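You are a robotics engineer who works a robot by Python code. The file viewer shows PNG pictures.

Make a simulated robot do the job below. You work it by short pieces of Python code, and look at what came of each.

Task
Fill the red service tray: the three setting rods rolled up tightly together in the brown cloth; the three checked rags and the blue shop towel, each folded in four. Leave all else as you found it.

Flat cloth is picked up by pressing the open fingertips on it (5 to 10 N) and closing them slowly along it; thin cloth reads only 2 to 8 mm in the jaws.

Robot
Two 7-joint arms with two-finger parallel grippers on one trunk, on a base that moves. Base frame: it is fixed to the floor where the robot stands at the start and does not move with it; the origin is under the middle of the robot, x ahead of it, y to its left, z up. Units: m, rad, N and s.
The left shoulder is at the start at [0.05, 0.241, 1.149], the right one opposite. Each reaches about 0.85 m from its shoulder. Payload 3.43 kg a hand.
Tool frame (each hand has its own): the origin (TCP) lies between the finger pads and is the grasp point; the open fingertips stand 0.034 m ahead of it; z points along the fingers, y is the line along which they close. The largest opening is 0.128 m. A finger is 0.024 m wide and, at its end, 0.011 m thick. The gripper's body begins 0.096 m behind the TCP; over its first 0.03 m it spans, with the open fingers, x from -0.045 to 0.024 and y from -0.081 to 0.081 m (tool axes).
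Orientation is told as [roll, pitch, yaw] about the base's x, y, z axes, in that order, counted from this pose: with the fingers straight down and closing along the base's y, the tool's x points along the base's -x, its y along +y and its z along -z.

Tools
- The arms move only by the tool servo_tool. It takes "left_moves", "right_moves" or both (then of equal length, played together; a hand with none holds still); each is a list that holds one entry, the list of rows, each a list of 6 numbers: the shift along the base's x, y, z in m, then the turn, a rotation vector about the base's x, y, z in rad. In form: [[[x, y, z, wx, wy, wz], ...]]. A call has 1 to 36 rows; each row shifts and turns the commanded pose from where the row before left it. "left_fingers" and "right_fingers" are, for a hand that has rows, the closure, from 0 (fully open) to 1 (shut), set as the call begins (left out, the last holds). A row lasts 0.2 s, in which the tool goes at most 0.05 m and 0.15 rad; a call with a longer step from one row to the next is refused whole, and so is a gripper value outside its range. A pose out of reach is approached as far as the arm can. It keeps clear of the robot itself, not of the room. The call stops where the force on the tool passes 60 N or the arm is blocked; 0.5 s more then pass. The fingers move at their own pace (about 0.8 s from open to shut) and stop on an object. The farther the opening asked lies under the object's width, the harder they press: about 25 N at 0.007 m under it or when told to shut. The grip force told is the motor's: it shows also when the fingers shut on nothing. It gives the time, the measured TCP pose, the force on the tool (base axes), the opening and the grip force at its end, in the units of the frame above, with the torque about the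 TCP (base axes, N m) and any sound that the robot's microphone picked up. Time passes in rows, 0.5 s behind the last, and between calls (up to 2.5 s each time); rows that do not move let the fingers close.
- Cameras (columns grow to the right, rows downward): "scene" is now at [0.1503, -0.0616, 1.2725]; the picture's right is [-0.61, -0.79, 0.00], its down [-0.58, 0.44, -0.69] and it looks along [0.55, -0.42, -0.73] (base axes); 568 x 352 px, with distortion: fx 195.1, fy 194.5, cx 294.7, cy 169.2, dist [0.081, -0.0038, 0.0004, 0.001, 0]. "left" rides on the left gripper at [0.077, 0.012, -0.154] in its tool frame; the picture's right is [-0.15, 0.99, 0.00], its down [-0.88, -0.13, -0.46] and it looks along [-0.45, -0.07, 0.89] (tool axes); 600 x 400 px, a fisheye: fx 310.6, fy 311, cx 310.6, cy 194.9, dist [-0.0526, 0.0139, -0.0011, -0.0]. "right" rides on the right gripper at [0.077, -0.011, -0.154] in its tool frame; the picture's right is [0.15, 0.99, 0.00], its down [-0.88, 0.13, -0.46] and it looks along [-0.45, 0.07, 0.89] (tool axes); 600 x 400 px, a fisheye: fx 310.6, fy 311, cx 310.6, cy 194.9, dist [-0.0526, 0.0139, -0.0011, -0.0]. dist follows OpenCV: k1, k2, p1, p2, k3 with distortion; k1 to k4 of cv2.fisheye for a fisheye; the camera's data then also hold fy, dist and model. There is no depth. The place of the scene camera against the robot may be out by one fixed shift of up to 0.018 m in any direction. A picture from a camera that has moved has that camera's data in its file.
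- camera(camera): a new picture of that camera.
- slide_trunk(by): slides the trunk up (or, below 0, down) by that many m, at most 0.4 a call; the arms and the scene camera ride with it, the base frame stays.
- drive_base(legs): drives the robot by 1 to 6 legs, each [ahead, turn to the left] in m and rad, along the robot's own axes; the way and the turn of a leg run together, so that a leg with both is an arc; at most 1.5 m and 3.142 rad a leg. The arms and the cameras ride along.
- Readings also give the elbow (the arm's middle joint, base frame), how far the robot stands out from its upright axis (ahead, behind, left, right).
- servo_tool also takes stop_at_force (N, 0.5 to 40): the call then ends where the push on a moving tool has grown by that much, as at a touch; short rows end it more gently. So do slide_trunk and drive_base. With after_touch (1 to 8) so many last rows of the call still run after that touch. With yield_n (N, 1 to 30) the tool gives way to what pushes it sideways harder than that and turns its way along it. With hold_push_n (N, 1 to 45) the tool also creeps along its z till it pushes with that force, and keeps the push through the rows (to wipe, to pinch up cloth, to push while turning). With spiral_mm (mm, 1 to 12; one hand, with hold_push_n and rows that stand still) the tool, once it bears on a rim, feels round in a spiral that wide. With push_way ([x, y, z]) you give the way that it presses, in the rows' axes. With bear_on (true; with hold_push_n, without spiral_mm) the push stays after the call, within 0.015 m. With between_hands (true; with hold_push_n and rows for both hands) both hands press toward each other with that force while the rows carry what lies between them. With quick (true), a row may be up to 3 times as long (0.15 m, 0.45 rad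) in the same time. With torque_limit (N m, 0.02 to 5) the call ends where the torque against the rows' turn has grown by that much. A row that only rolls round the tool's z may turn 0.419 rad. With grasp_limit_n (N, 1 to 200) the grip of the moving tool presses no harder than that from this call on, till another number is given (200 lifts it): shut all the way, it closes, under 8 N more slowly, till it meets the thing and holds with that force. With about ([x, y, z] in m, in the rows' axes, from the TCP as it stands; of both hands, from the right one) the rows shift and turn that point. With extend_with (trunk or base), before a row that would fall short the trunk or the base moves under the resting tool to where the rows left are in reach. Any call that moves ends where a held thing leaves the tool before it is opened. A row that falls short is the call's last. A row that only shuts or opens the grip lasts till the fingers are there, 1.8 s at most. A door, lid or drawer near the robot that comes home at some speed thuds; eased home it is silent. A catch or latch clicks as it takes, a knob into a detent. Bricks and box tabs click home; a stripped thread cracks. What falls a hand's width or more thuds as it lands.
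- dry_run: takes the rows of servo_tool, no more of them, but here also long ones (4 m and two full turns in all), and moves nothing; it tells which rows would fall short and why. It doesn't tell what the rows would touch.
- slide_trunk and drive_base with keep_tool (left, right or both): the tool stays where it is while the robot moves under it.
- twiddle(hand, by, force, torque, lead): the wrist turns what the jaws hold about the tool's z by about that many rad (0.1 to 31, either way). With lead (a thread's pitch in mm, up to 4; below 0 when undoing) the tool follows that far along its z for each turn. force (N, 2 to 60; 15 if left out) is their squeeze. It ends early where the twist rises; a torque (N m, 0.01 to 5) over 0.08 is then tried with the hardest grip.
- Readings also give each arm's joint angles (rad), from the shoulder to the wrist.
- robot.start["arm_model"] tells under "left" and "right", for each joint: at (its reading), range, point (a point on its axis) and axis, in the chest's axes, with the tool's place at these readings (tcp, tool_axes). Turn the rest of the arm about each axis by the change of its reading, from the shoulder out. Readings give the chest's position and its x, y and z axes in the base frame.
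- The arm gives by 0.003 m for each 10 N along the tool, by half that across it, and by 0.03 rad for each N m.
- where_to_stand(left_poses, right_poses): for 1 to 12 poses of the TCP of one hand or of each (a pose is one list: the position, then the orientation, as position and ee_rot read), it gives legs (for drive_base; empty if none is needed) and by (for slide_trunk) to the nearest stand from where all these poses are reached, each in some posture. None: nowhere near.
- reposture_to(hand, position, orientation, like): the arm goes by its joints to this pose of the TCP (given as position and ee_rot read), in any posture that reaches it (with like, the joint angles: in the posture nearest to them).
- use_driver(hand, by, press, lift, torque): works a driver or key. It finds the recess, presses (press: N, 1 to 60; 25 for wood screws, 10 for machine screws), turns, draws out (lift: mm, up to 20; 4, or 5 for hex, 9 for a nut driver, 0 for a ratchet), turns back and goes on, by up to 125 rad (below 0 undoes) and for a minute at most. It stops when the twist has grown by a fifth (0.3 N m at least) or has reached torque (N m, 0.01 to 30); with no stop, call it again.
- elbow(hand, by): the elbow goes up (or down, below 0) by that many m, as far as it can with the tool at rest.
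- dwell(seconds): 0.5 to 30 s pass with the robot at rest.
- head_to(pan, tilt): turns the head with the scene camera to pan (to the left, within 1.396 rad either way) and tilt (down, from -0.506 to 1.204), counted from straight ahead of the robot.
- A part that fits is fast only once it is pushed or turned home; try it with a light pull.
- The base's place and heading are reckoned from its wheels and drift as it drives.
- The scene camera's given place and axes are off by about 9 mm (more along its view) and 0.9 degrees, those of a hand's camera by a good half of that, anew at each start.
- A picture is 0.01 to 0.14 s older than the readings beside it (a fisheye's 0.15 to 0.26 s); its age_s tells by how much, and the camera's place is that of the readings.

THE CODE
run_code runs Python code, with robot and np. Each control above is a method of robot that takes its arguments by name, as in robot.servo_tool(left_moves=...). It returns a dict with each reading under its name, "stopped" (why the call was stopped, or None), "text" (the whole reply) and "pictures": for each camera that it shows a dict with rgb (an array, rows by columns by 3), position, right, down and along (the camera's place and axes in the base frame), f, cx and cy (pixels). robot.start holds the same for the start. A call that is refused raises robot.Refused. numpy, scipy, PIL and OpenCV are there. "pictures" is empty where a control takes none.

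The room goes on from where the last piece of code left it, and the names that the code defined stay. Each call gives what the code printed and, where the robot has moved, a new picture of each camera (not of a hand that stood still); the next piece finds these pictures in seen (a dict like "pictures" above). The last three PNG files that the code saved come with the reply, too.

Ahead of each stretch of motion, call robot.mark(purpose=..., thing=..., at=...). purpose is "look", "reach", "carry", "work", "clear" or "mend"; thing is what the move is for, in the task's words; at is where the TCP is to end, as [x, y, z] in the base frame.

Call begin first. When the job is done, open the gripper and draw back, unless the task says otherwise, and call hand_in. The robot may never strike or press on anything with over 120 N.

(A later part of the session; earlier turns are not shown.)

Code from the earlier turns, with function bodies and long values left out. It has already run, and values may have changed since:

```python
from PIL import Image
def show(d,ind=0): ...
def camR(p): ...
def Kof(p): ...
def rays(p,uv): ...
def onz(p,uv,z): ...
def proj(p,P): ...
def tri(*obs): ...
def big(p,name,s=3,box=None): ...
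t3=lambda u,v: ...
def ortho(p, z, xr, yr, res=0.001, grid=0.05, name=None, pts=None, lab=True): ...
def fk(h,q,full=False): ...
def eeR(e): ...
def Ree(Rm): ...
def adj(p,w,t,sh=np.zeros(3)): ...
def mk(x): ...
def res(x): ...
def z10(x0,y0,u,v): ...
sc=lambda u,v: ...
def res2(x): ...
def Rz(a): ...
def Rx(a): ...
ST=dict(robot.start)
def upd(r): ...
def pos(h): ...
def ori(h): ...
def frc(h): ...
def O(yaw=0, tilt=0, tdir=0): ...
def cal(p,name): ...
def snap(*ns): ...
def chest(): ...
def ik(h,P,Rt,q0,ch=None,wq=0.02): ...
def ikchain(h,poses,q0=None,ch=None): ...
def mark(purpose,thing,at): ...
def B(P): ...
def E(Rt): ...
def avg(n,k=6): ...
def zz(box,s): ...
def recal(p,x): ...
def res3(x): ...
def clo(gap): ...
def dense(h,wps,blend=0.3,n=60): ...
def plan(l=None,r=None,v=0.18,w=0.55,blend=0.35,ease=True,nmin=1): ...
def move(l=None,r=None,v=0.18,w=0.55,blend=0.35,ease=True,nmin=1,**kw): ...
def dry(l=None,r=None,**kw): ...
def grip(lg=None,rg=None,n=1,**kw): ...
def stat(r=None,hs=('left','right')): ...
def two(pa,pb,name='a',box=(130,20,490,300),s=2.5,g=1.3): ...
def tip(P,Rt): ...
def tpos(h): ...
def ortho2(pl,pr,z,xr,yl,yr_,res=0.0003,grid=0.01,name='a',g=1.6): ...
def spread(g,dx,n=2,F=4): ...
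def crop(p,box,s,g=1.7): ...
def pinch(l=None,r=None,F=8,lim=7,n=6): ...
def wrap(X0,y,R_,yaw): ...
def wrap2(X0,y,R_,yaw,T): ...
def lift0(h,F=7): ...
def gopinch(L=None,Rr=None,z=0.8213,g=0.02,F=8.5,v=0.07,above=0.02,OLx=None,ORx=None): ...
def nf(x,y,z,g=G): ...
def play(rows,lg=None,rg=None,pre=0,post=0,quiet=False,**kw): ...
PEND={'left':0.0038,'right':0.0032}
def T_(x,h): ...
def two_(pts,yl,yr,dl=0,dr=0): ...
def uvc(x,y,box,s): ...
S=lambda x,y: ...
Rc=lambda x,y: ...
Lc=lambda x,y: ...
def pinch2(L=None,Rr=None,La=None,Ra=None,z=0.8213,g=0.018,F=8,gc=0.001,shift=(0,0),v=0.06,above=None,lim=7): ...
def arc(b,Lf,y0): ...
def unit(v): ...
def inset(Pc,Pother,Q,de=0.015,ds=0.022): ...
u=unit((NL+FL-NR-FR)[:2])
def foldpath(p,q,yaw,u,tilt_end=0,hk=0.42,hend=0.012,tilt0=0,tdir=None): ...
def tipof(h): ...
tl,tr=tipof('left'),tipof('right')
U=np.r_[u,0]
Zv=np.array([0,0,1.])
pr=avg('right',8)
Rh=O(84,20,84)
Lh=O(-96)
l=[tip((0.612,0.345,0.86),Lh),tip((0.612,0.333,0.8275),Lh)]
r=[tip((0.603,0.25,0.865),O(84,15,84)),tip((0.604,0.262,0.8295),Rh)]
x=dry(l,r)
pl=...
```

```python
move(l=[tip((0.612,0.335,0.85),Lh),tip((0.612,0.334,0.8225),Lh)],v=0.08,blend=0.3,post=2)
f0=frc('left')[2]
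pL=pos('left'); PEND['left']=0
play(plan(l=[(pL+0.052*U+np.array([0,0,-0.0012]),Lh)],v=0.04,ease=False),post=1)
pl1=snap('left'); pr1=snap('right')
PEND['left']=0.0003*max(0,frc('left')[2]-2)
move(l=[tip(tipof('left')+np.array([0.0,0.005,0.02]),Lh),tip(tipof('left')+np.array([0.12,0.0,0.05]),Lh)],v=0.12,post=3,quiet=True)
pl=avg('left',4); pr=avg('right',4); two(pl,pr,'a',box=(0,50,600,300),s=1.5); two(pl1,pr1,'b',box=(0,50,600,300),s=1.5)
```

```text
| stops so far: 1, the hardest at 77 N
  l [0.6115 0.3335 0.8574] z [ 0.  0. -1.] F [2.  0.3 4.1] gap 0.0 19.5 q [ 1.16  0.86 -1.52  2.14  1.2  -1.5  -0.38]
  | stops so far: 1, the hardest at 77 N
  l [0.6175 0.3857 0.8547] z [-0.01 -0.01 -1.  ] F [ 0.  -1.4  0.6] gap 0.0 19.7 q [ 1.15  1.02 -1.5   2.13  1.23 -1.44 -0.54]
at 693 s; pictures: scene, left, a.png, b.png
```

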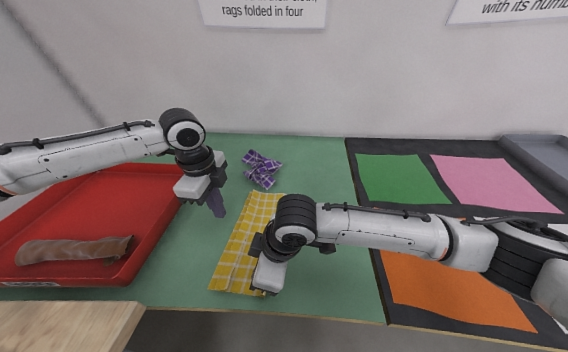

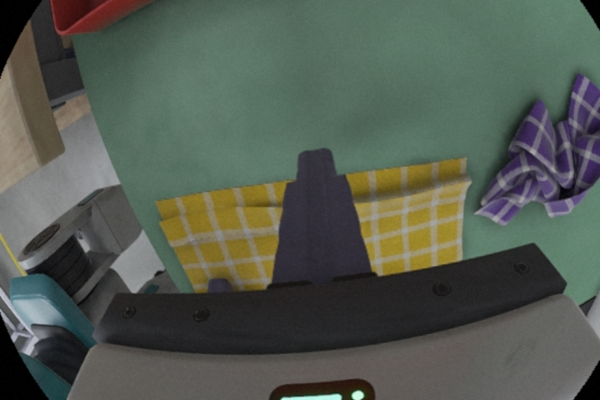

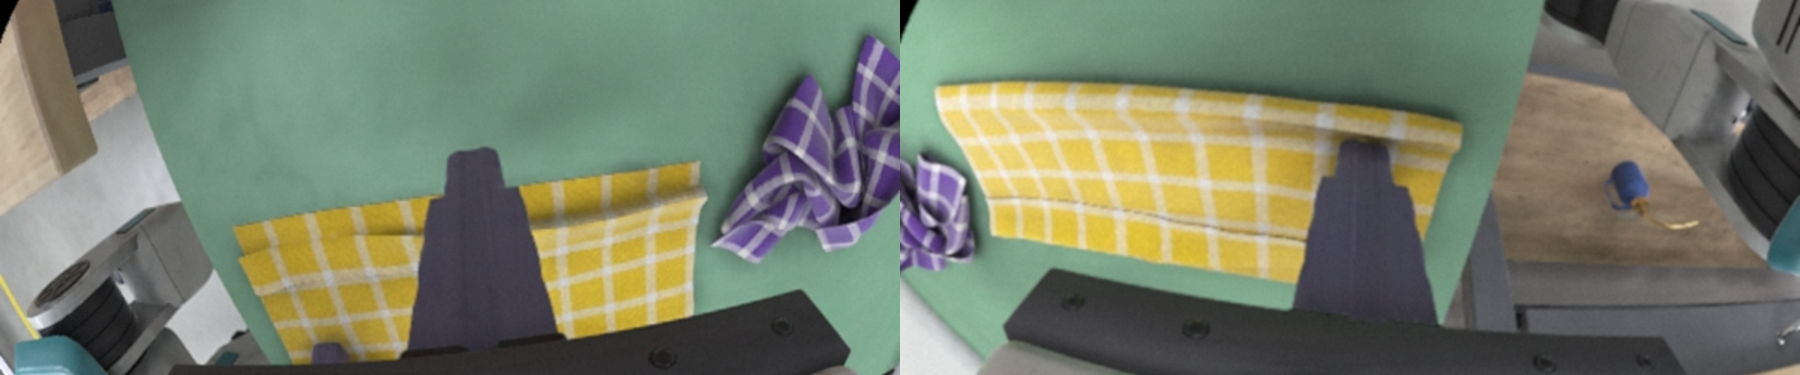

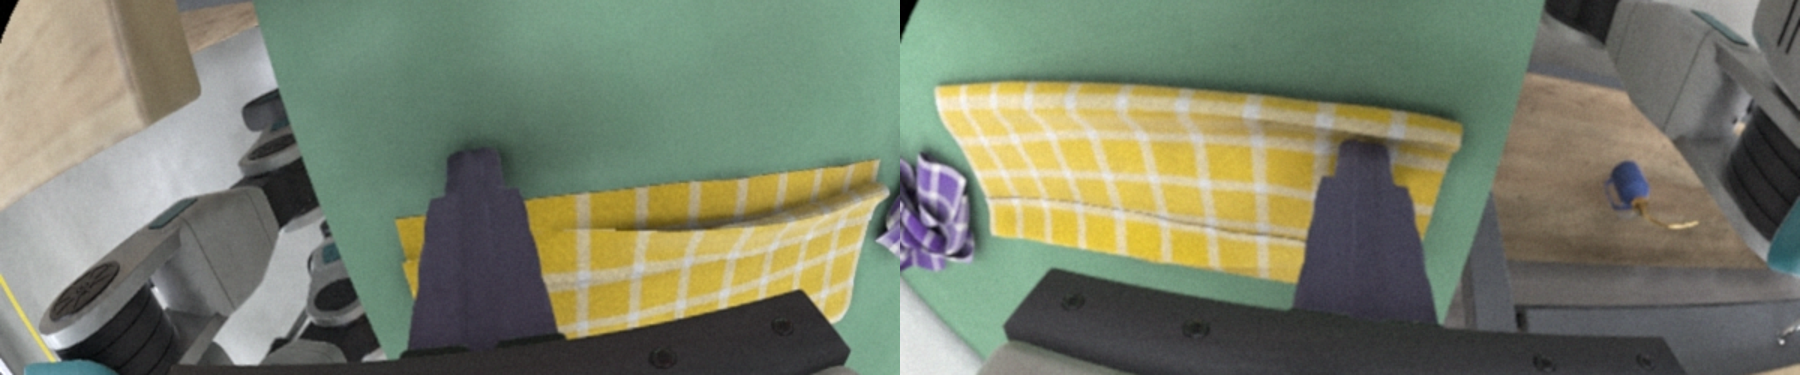

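```python
move(l=[tip((0.80,0.32,0.862),Lh),tip((0.805,0.303,0.845),Lh),tip((0.805,0.304,0.8285),Lh)],v=0.1,blend=0.3,quiet=True)
pl0=snap('left')
move(l=[tip((0.809,0.345,0.8275),Lh),tip((0.812,0.375,0.8255),Lh)],v=0.05,blend=0.3,post=1)
pl1=snap('left')
move(l=[tip((0.80,0.385,0.85),Lh),tip((0.76,0.385,0.87),Lh)],v=0.1,post=3,quiet=True)
pl=avg('left',4); pr=avg('right',4); two(pl,pr,'a',box=(0,50,600,300),s=1.5); two(pl0,pl1,'b',box=(0,50,600,300),s=1.5)
```

```text
| stops so far: 1, the hardest at 77 N
  l [0.8119 0.3755 0.86  ] z [-0.   -0.01 -1.  ] F [ 1.2 -0.9  1.6] gap 0.0 19.9 q [ 1.28  0.58 -1.44  1.26  1.36 -1.46 -1.  ]
at 699 s; pictures: scene, left, a.png, b.png
```

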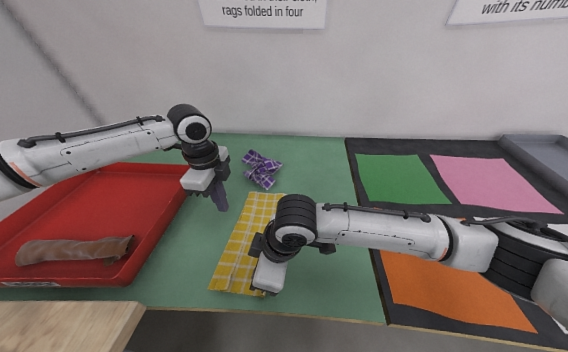

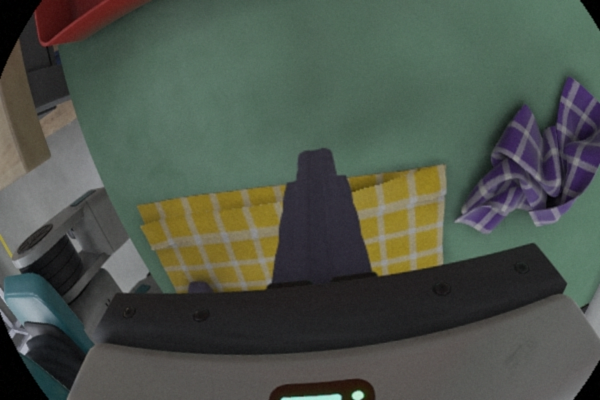

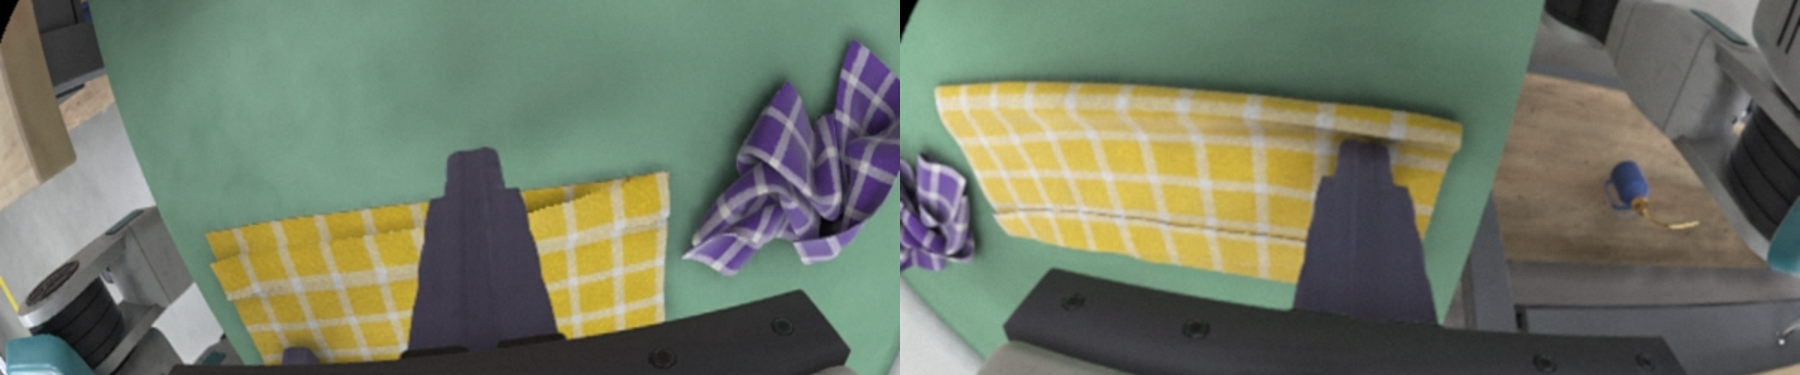

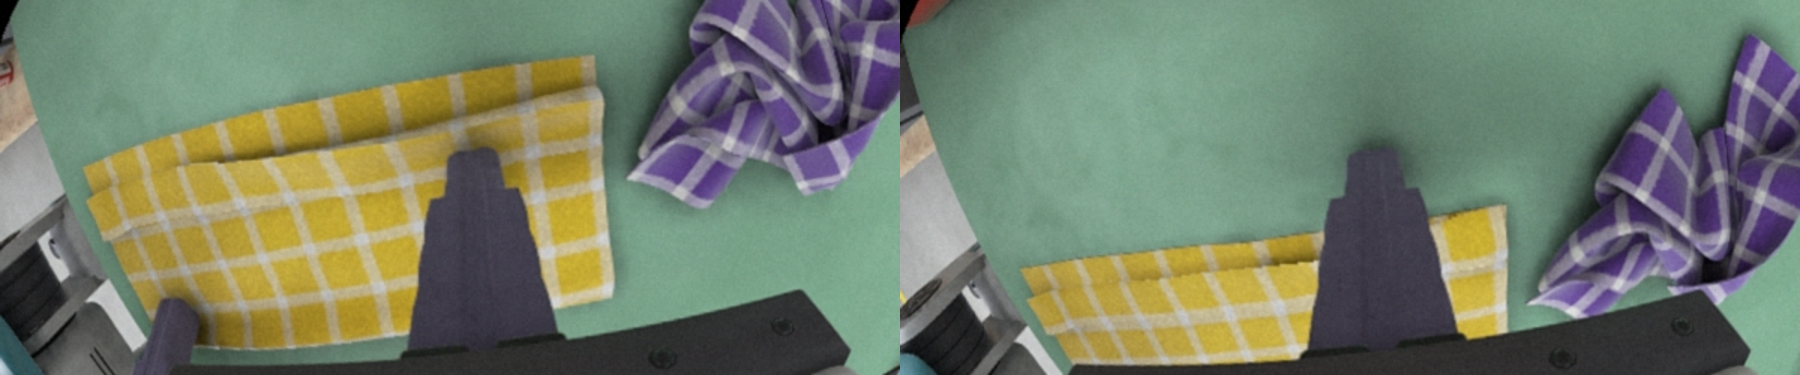

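```python
a=ortho(pl,0.824,(0.55,0.89),(0.25,0.40),0.0003,0.01); b=ortho(pr,0.824,(0.55,0.89),(0.20,0.36),0.0003,0.01)
Image.fromarray(np.clip(np.hstack([a,b])*1.3,0,255).astype(np.uint8)).save('a.png')
```

```text
at 699 s; pictures: a.png
```

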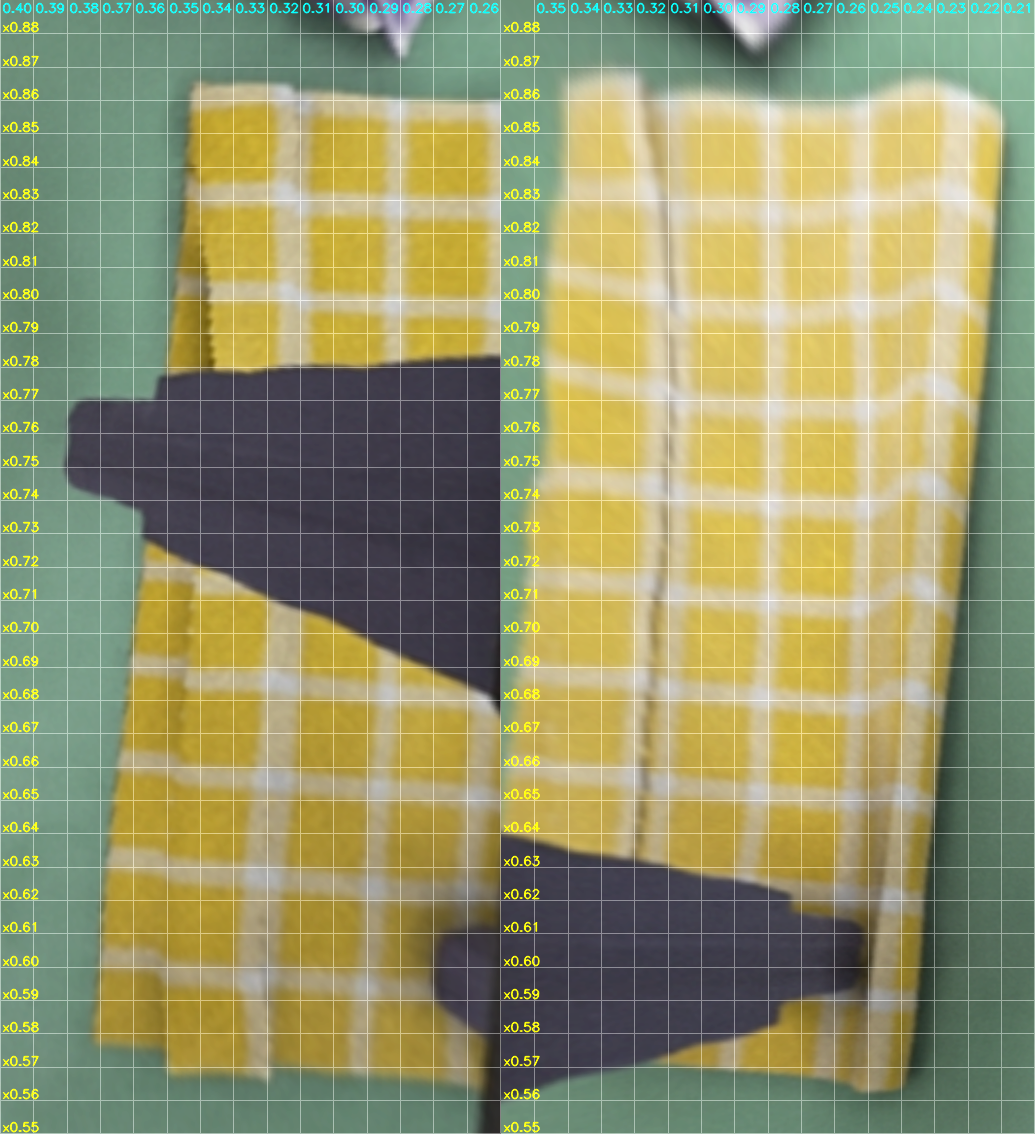

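```python
ps=avg('scene',6); pl=avg('left',4); pr=avg('right',4)
ortho(ps,0.823,(0.5,1.2),(0.0,0.6),0.0008,0.05,'a')
big(pl,'b',1.8); big(pr,'c',1.8)
stat()
```

```text
  l [0.7601 0.3849 0.9033] z [-0.    0.01 -1.  ] F [ 1.7 -0.6  0.7] gap 0.0 19.5 q [ 1.32  0.75 -1.44  1.58  1.39 -1.54 -0.84]
  r [0.6036 0.2536 0.8576] z [ 0.03  0.34 -0.94] F [-1.7  0.2  6.1] gap 0.0 19.4 q [ 1.05  0.19 -1.47  1.8   1.04 -1.33  0.09]
at 699 s; pictures: a.png, b.png, c.png
```

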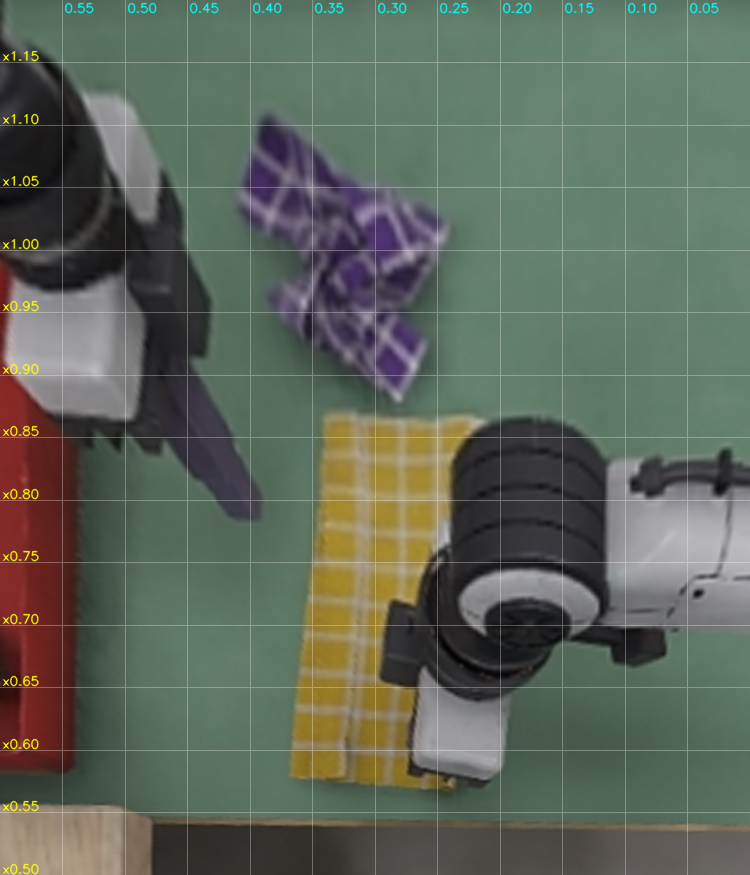

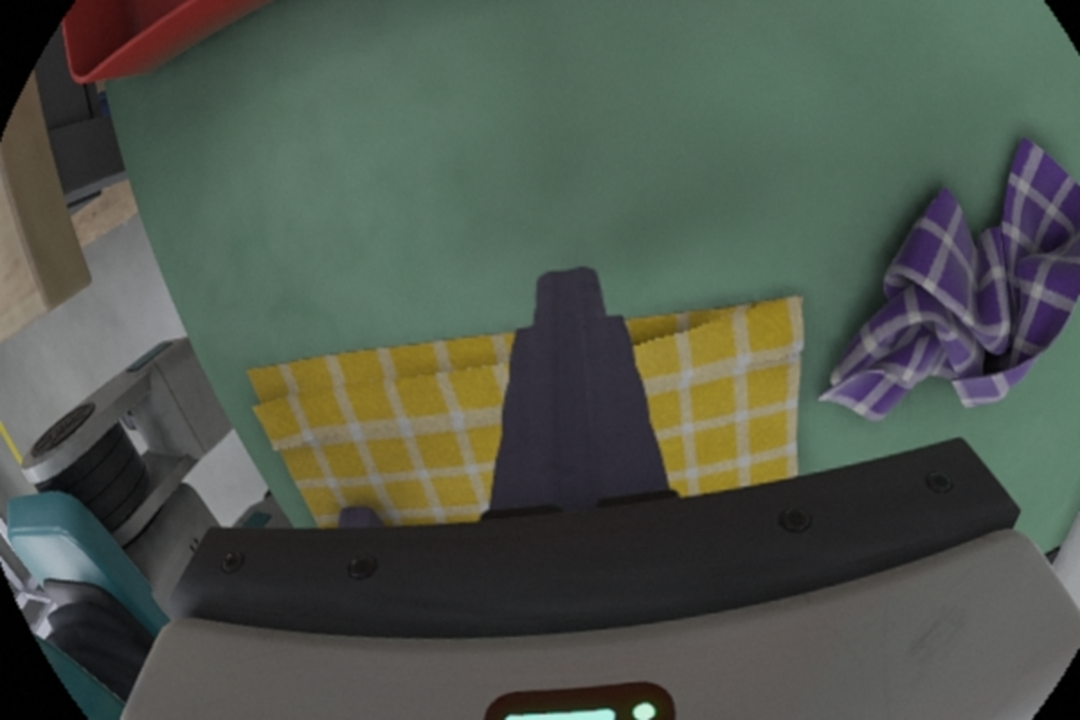

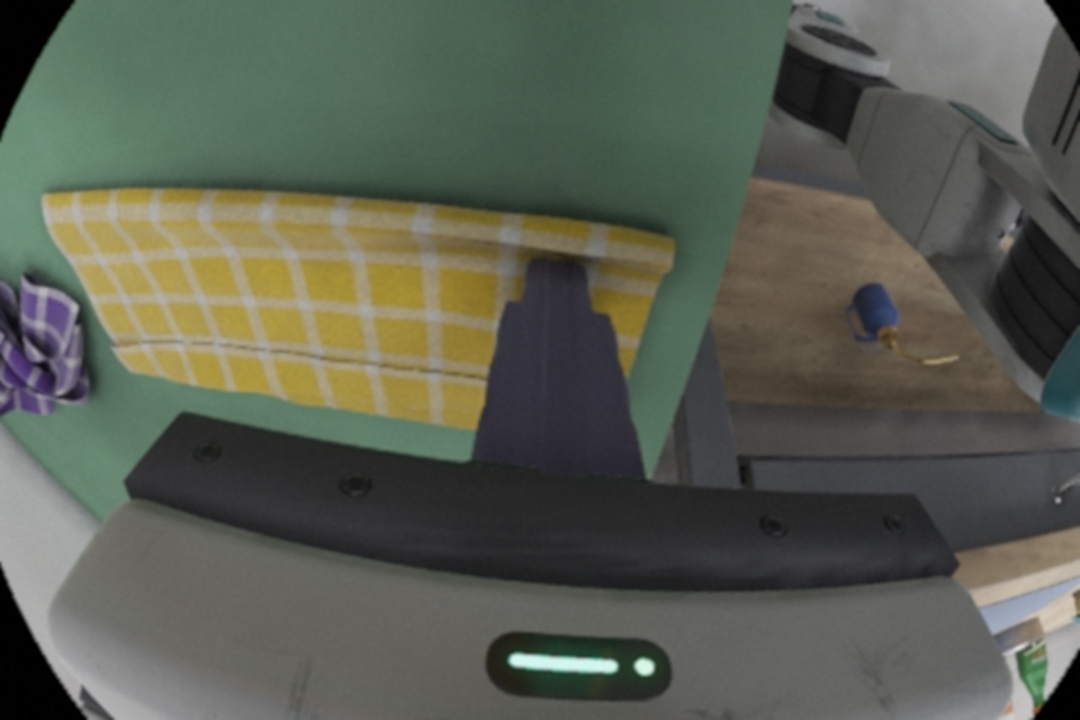

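```python
Rp=O(-96,12,-96)
print(Rp[:,2], PEND)
wl=[tip((0.66,0.335,0.865),O(-96,7,-96)),tip((0.612,0.300,0.840),Rp),tip((0.608,0.297,0.8243),Rp)]
x=dry(l=wl+[tip((0.616,0.375,0.8243),Rp)])
if 'every row' in x['text']:
    mark('mend','yellow rag (turned-back hem)',wl[-1][0])
    move(l=wl,v=0.12,blend=0.3,post=2)
    pl=avg('left',4); pr=avg('right',4)
    big(pl,'a',3,(150,80,470,300)); big(pr,'b',3,(150,80,470,300))
```

```text
[-0.0217 -0.2068 -0.9781] {'left': 0.0, 'right': np.float64(0.00207)}
DRY every row is in reach
  | stops so far: 1, the hardest at 77 N
  l [0.6096 0.3046 0.8579] z [-0.02 -0.21 -0.98] F [ 1.2 -0.9  4.2] gap 0.0 19.7 q [ 1.11  0.91 -1.47  2.13  1.29 -1.31 -0.48]
at 702 s; pictures: scene, left, a.png, b.png
```

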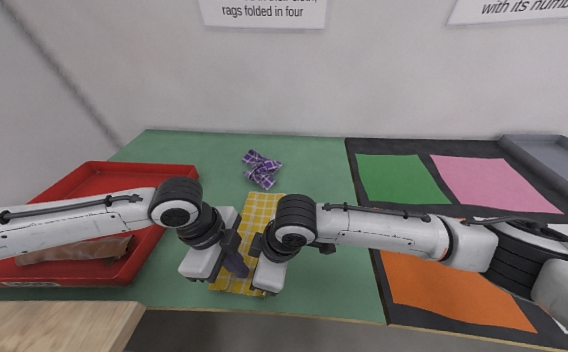

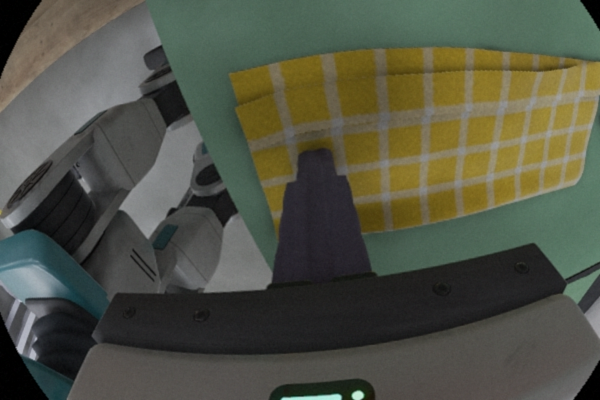

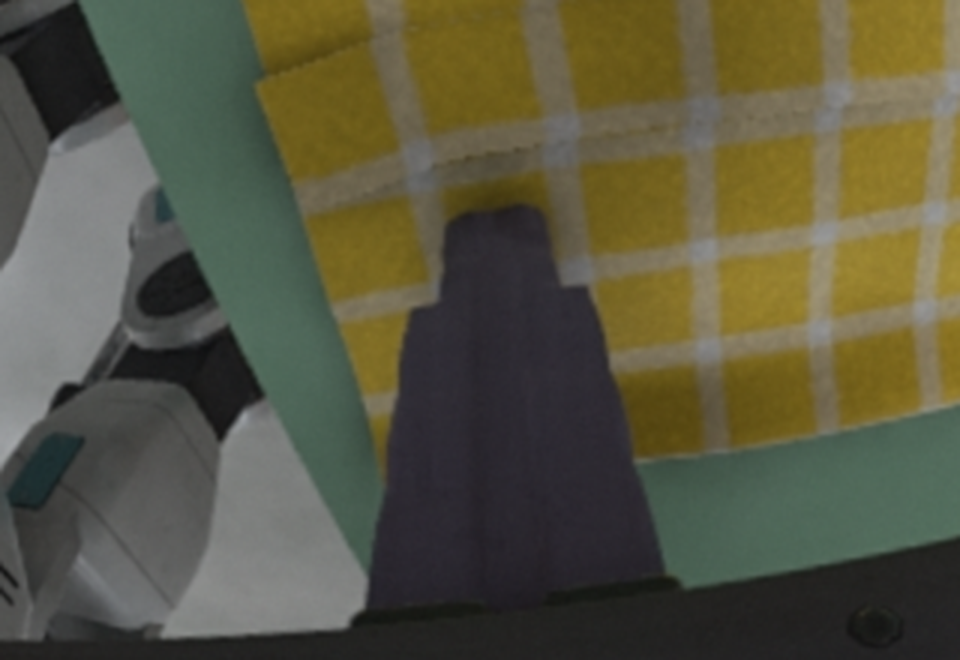

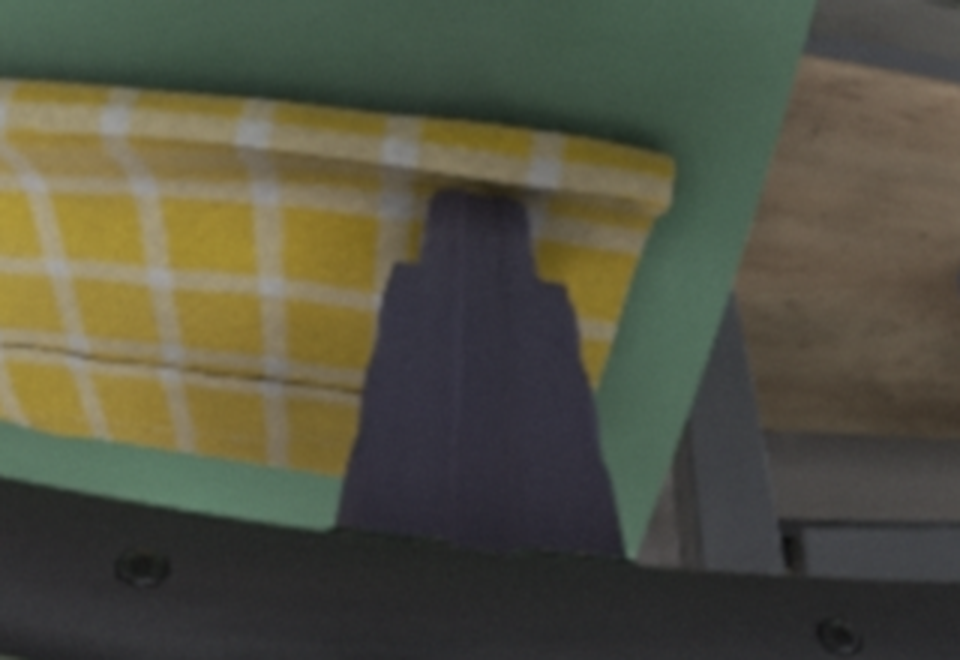

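```python
t0=tipof('left'); d=np.array([0.105,0.994,0])
wl=[tip(t0+d*0.05+[0,0,-0.0006],Rp)]
mark('mend','yellow rag (turned-back hem)',wl[-1][0])
move(l=wl,v=0.035,post=1)
pl=avg('left',4); pr=avg('right',4)
big(pl,'a',3,(150,50,470,270)); big(pr,'b',2.5,(0,80,400,300))
```

```text
| stops so far: 1, the hardest at 77 N
  l [0.6145 0.3522 0.8582] z [-0.02 -0.21 -0.98] F [ 2.1 -5.1  6.5] gap 0.0 19.7 q [ 1.1   1.05 -1.44  2.12  1.35 -1.27 -0.62]
at 705 s; pictures: scene, left, a.png, b.png
```

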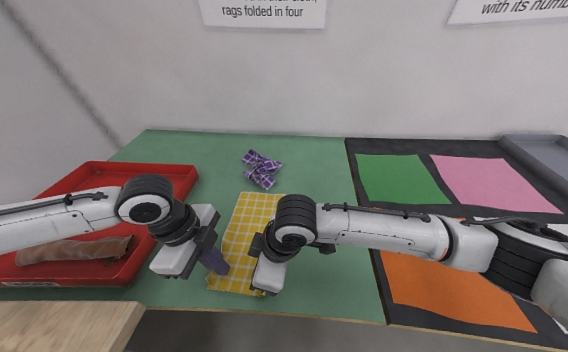

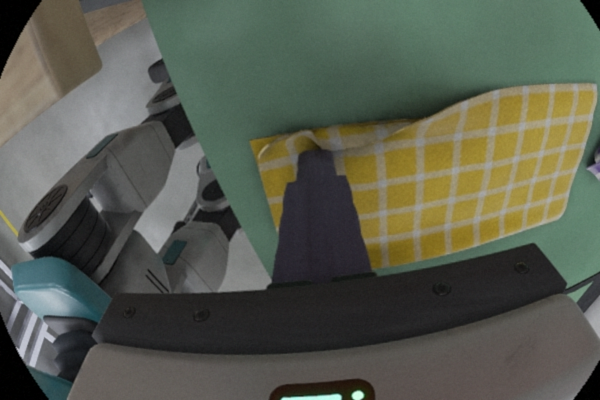

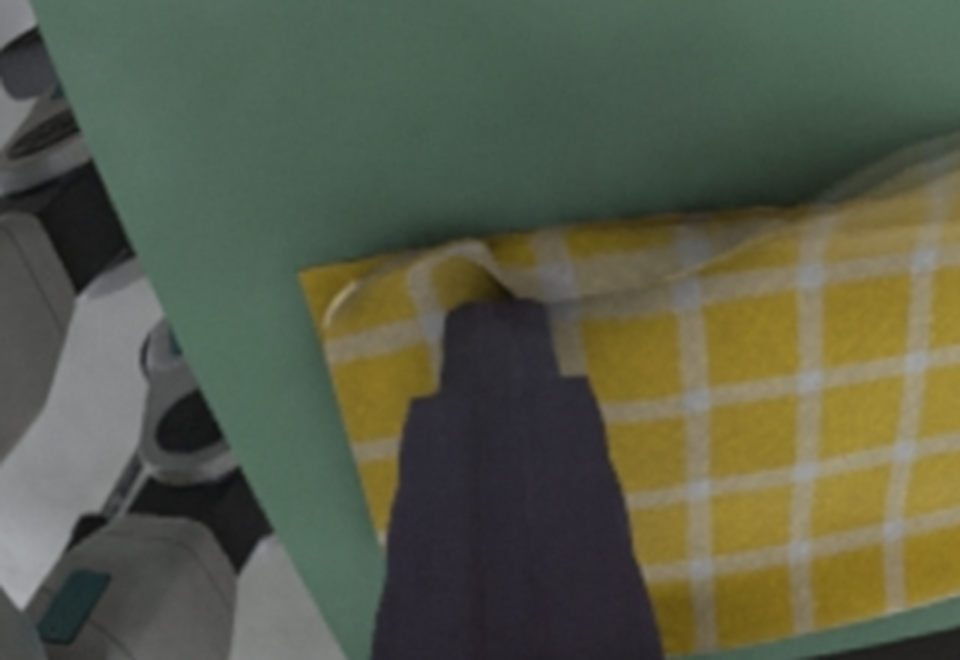

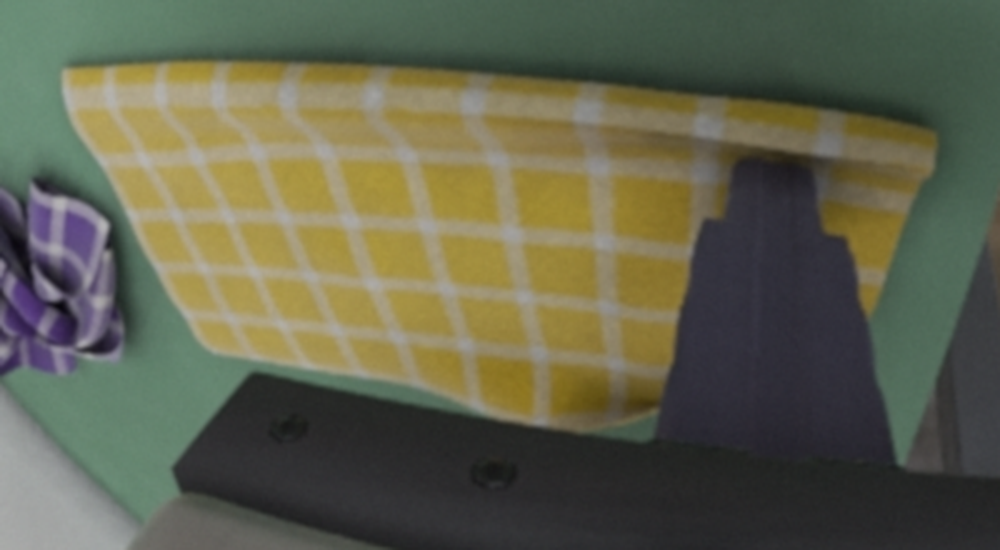

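```python
t0=tipof('left')
wl=[tip(t0+d*0.022+[0,0,0.0],Rp),tip(t0+d*0.042+[0,0,0.004],Rp),tip(t0+d*0.06+[0.03,0,0.04],O(-96,6,-96))]
mark('mend','yellow rag (turned-back hem)',wl[-1][0])
move(l=wl,v=0.06,post=1)
ps=avg('scene',6); pl=avg('left',4); pr=avg('right',4)
ortho(ps,0.823,(0.5,0.95),(0.15,0.5),0.0005,0.05,'a')
big(pl,'b',1.8); big(pr,'c',1.8)
```

```text
| stops so far: 1, the hardest at 77 N
  l [0.65   0.4103 0.8976] z [-0.01 -0.1  -0.99] F [ 1.5 -1.2  0.7] gap 0.0 19.5 q [ 1.2   1.1  -1.38  2.04  1.42 -1.44 -0.75]
at 707 s; pictures: scene, left, a.png, b.png, c.png
```

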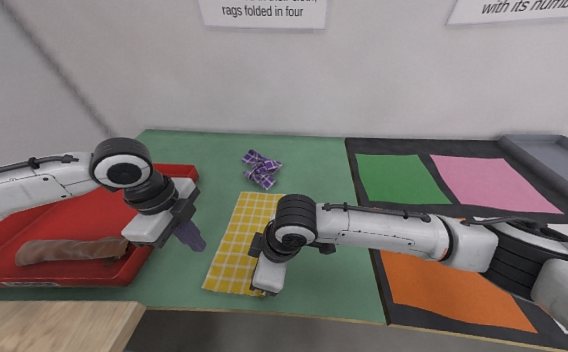

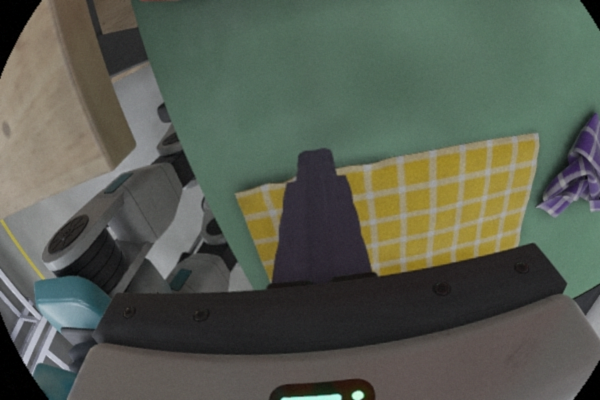

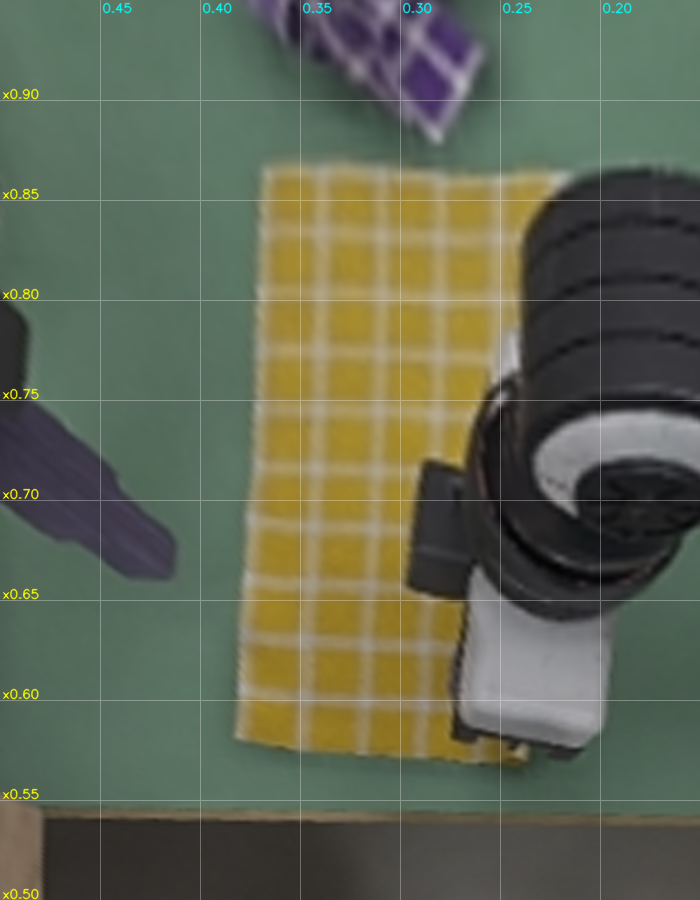

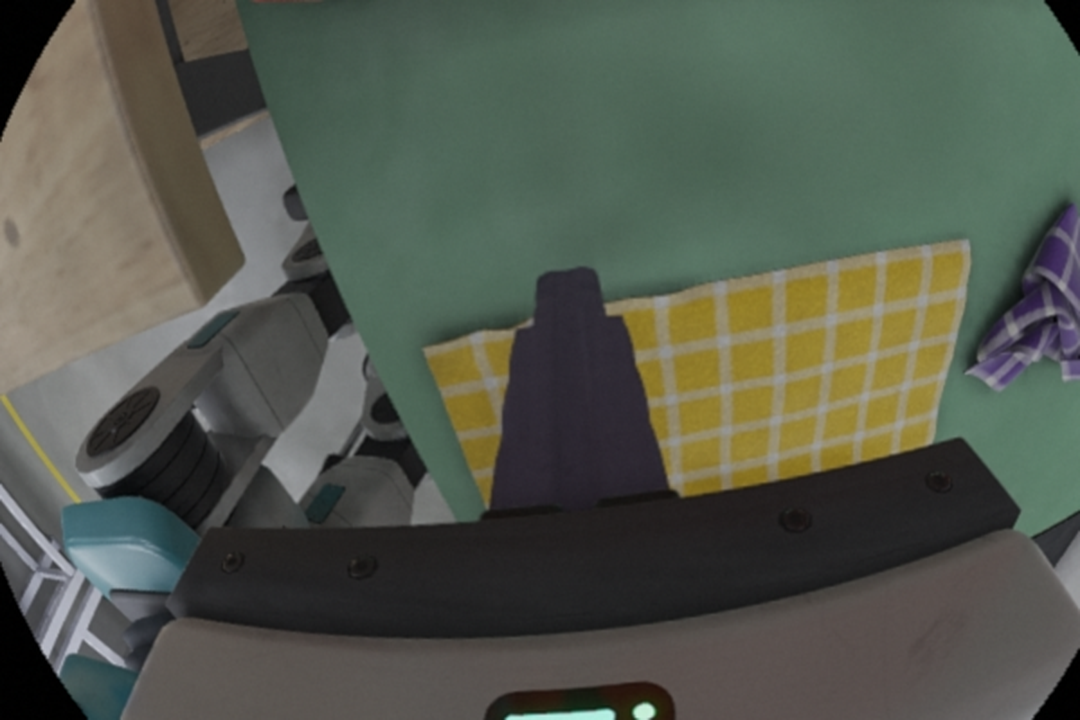

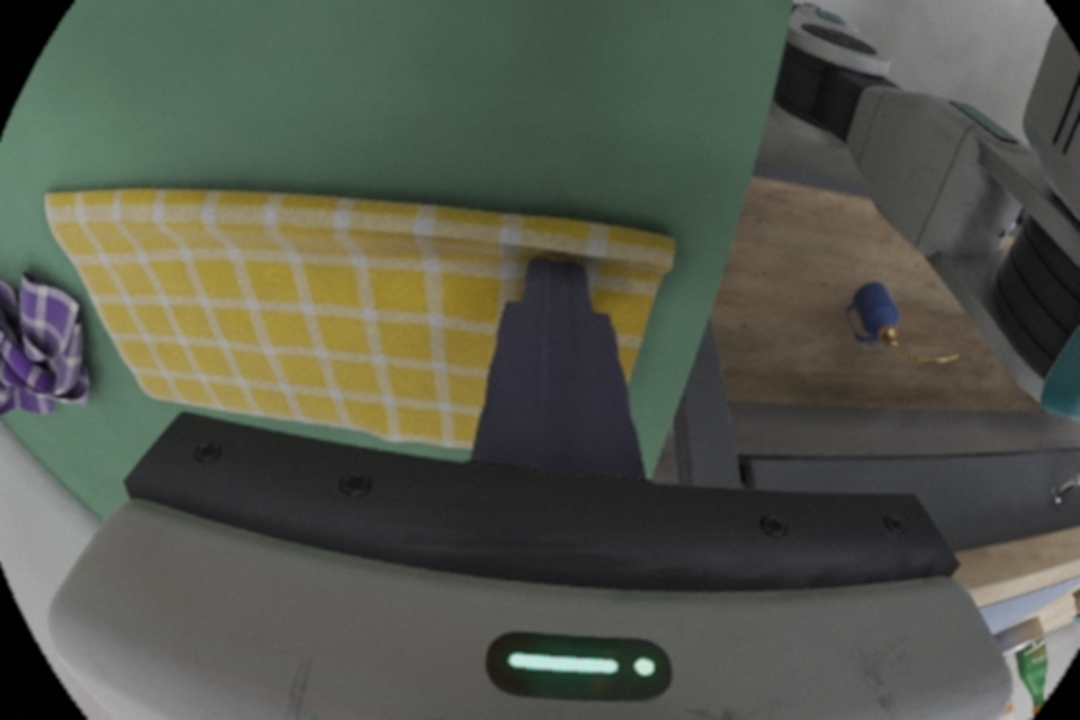

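```python
ortho2(pl,pr,0.825,(0.53,0.92),(0.18,0.42),(0.18,0.42),0.0005,0.02,'a',1.3)
Ry=O(-94)
for Yt in (0.79,):
  for tl in (20,30):
    wl=[tip((0.716,0.295,0.83),Ry),tip((0.716,0.30,1.03),Ry),tip((0.82,0.60,1.04),O(-90,15,0)),tip((0.895,Yt,0.975),O(-90,tl,0)),tip((0.83,Yt,0.92),O(-90,tl,0)),tip((0.745,Yt,0.835),O(-90,22,0))]
    dry(l=wl)
```

```text
DRY left hand would fall short: row 17 (row 17: the arm is stretched; short by 0.011 m and 0.0 rad; another posture of the arm reaches the last pose; with extend_with the robot looks for a place from which the rows are in reach)
DRY every row is in reach
at 707 s; pictures: scene, a.png
```

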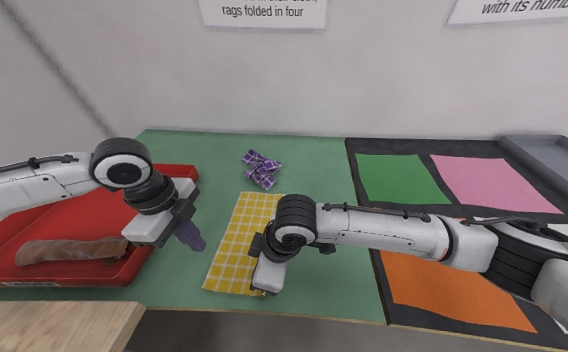

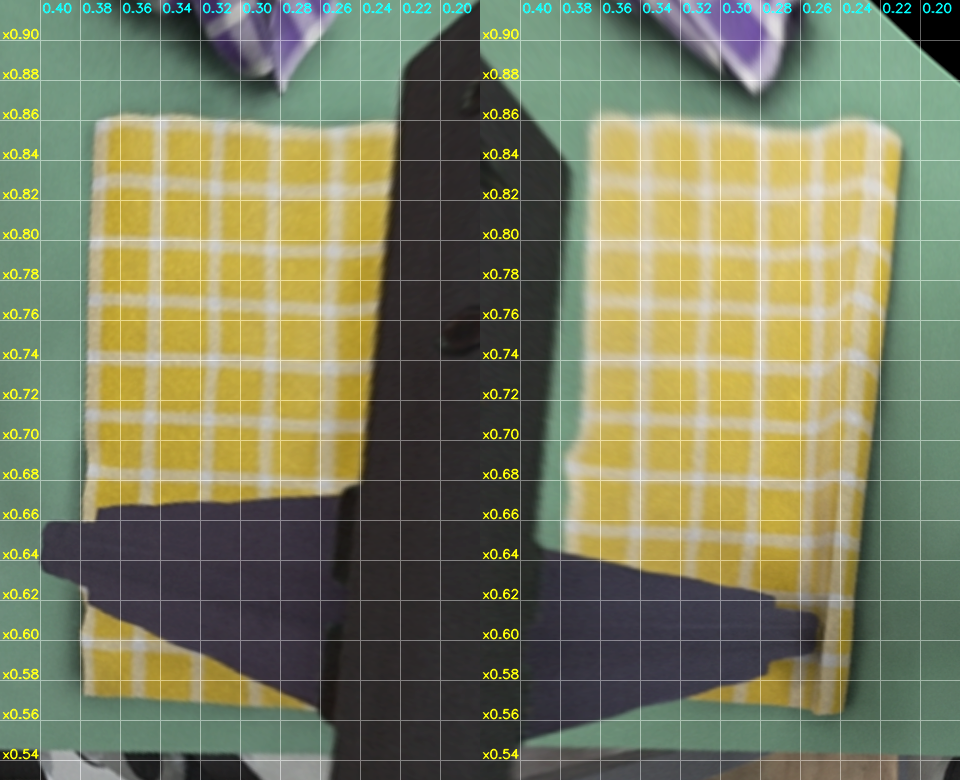

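```python
Ry=O(-93.5); Py=np.array([0.7125,0.293])
wl=[tip((0.67,0.385,0.868),O(-95,4,-96)),tip((Py[0],Py[1]+0.004,0.853),Ry),tip((Py[0],Py[1],0.8245),Ry)]
wr=[tip((0.604,0.255,0.86),O(84,20,84)),tip((0.64,0.14,0.92),O(84,10,84)),tip((0.67,0.08,0.94),O(84,5,84))]
x=dry(l=wl,r=wr)
if 'every row' in x['text']:
    mark('reach','yellow rag (middle of the doubled strip)',wl[-1][0])
    move(l=wl,r=wr,v=0.12,blend=0.25,lg=0.042,grasp_limit_n=14)
    print(ST['left_finger_gap'])
    play({'left':np.zeros((3,6))},hold_push_n=9,quiet=True)
    play({'left':np.zeros((7,6))},lg=0.001,grasp_limit_n=7,hold_push_n=9)
    pl=avg('left',4); ps=avg('scene',4)
    big(pl,'a',1.8); ortho(ps,0.823,(0.5,0.95),(0.15,0.5),0.0006,0.05,'b')
```

```text
DRY every row is in reach
  | stops so far: 1, the hardest at 77 N
  l [0.7128 0.2928 0.8576] z [ 0.01  0.   -1.  ] F [ 0.7 -0.5  4.6] gap 0.0423 0.0 q [ 1.23  0.6  -1.48  1.71  1.27 -1.5  -0.52]
  r [0.6689 0.0752 0.9727] z [ 0.01  0.09 -1.  ] F [-1.6  0.8 -0.3] gap 0.0 19.0 q [ 1.31  0.52 -1.27  1.9   1.42 -1.71 -0.14]
0.0423
  | stops so far: 1, the hardest at 77 N
  l [0.7134 0.2922 0.8562] z [ 0.01 -0.   -1.  ] F [ 1.4 -0.3  9.4] gap 0.0025 5.0 q [ 1.22  0.6  -1.48  1.7   1.26 -1.5  -0.52]
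at 715 s; pictures: scene, right, left, a.png, b.png
```

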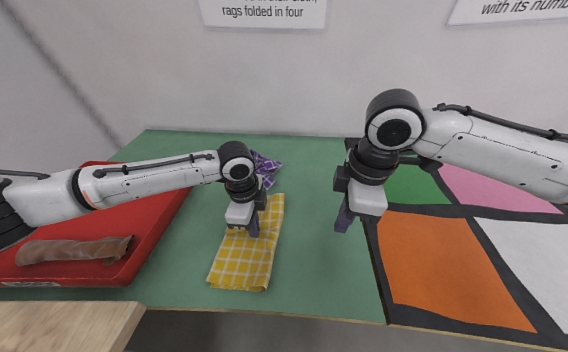

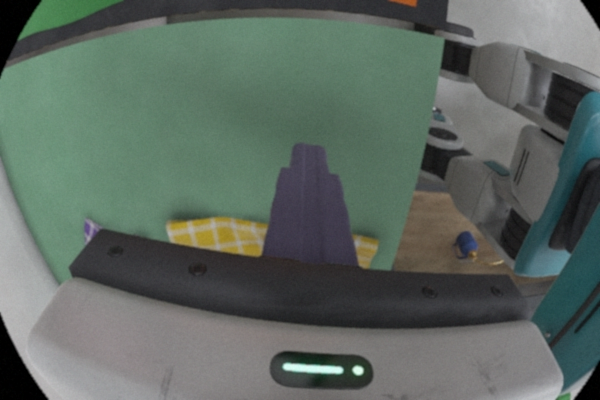

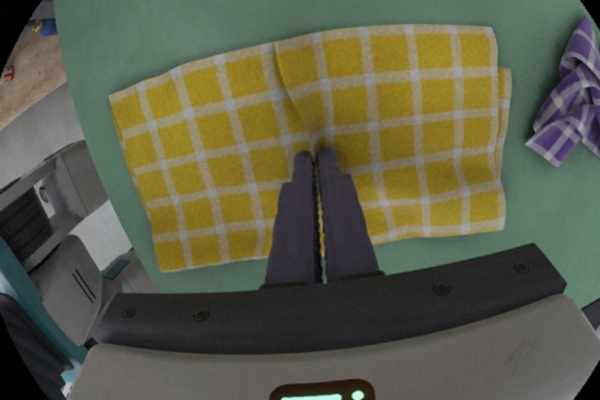

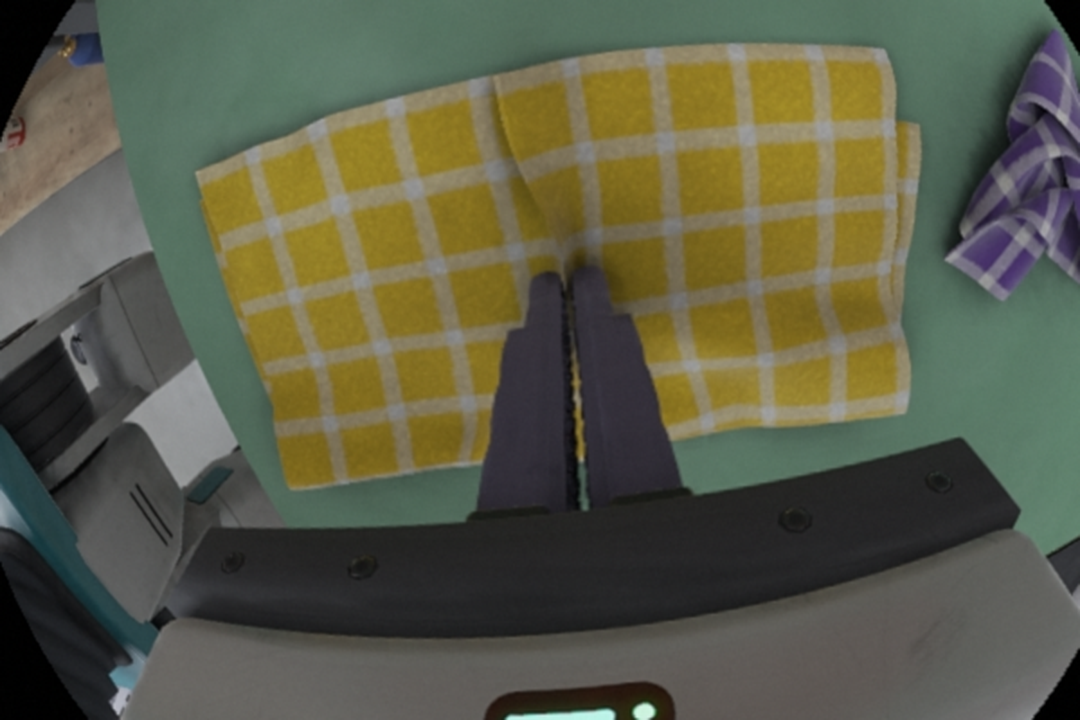

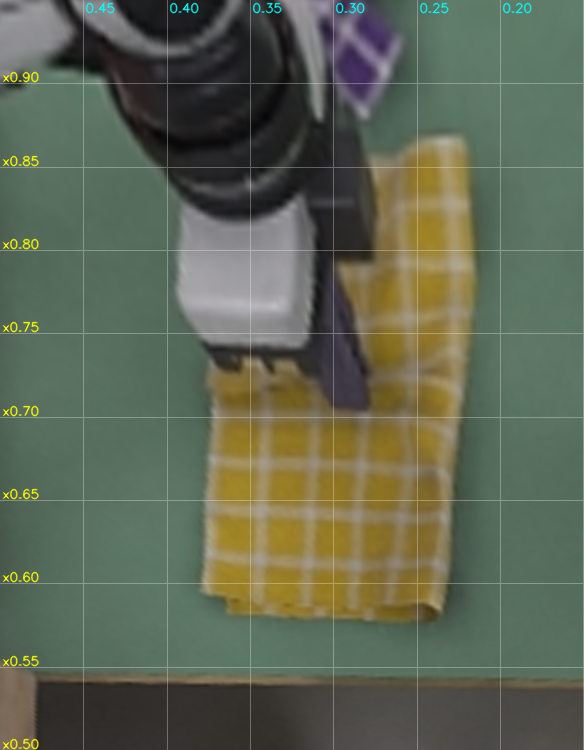

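```python
im=ortho(pl,0.824,(0.55,0.89),(0.20,0.41),0.0004,0.02)
Image.fromarray(np.clip(im*1.3,0,255).astype(np.uint8)).save('a.png')
Image.fromarray(crop(pl,(230,20,400,280),4,1.5)).save('b.png')
pr=avg('right',4)
Image.fromarray(crop(pr,(140,190,400,290),4,1.4)).save('c.png')
```

```text
at 715 s; pictures: a.png, b.png, c.png
```

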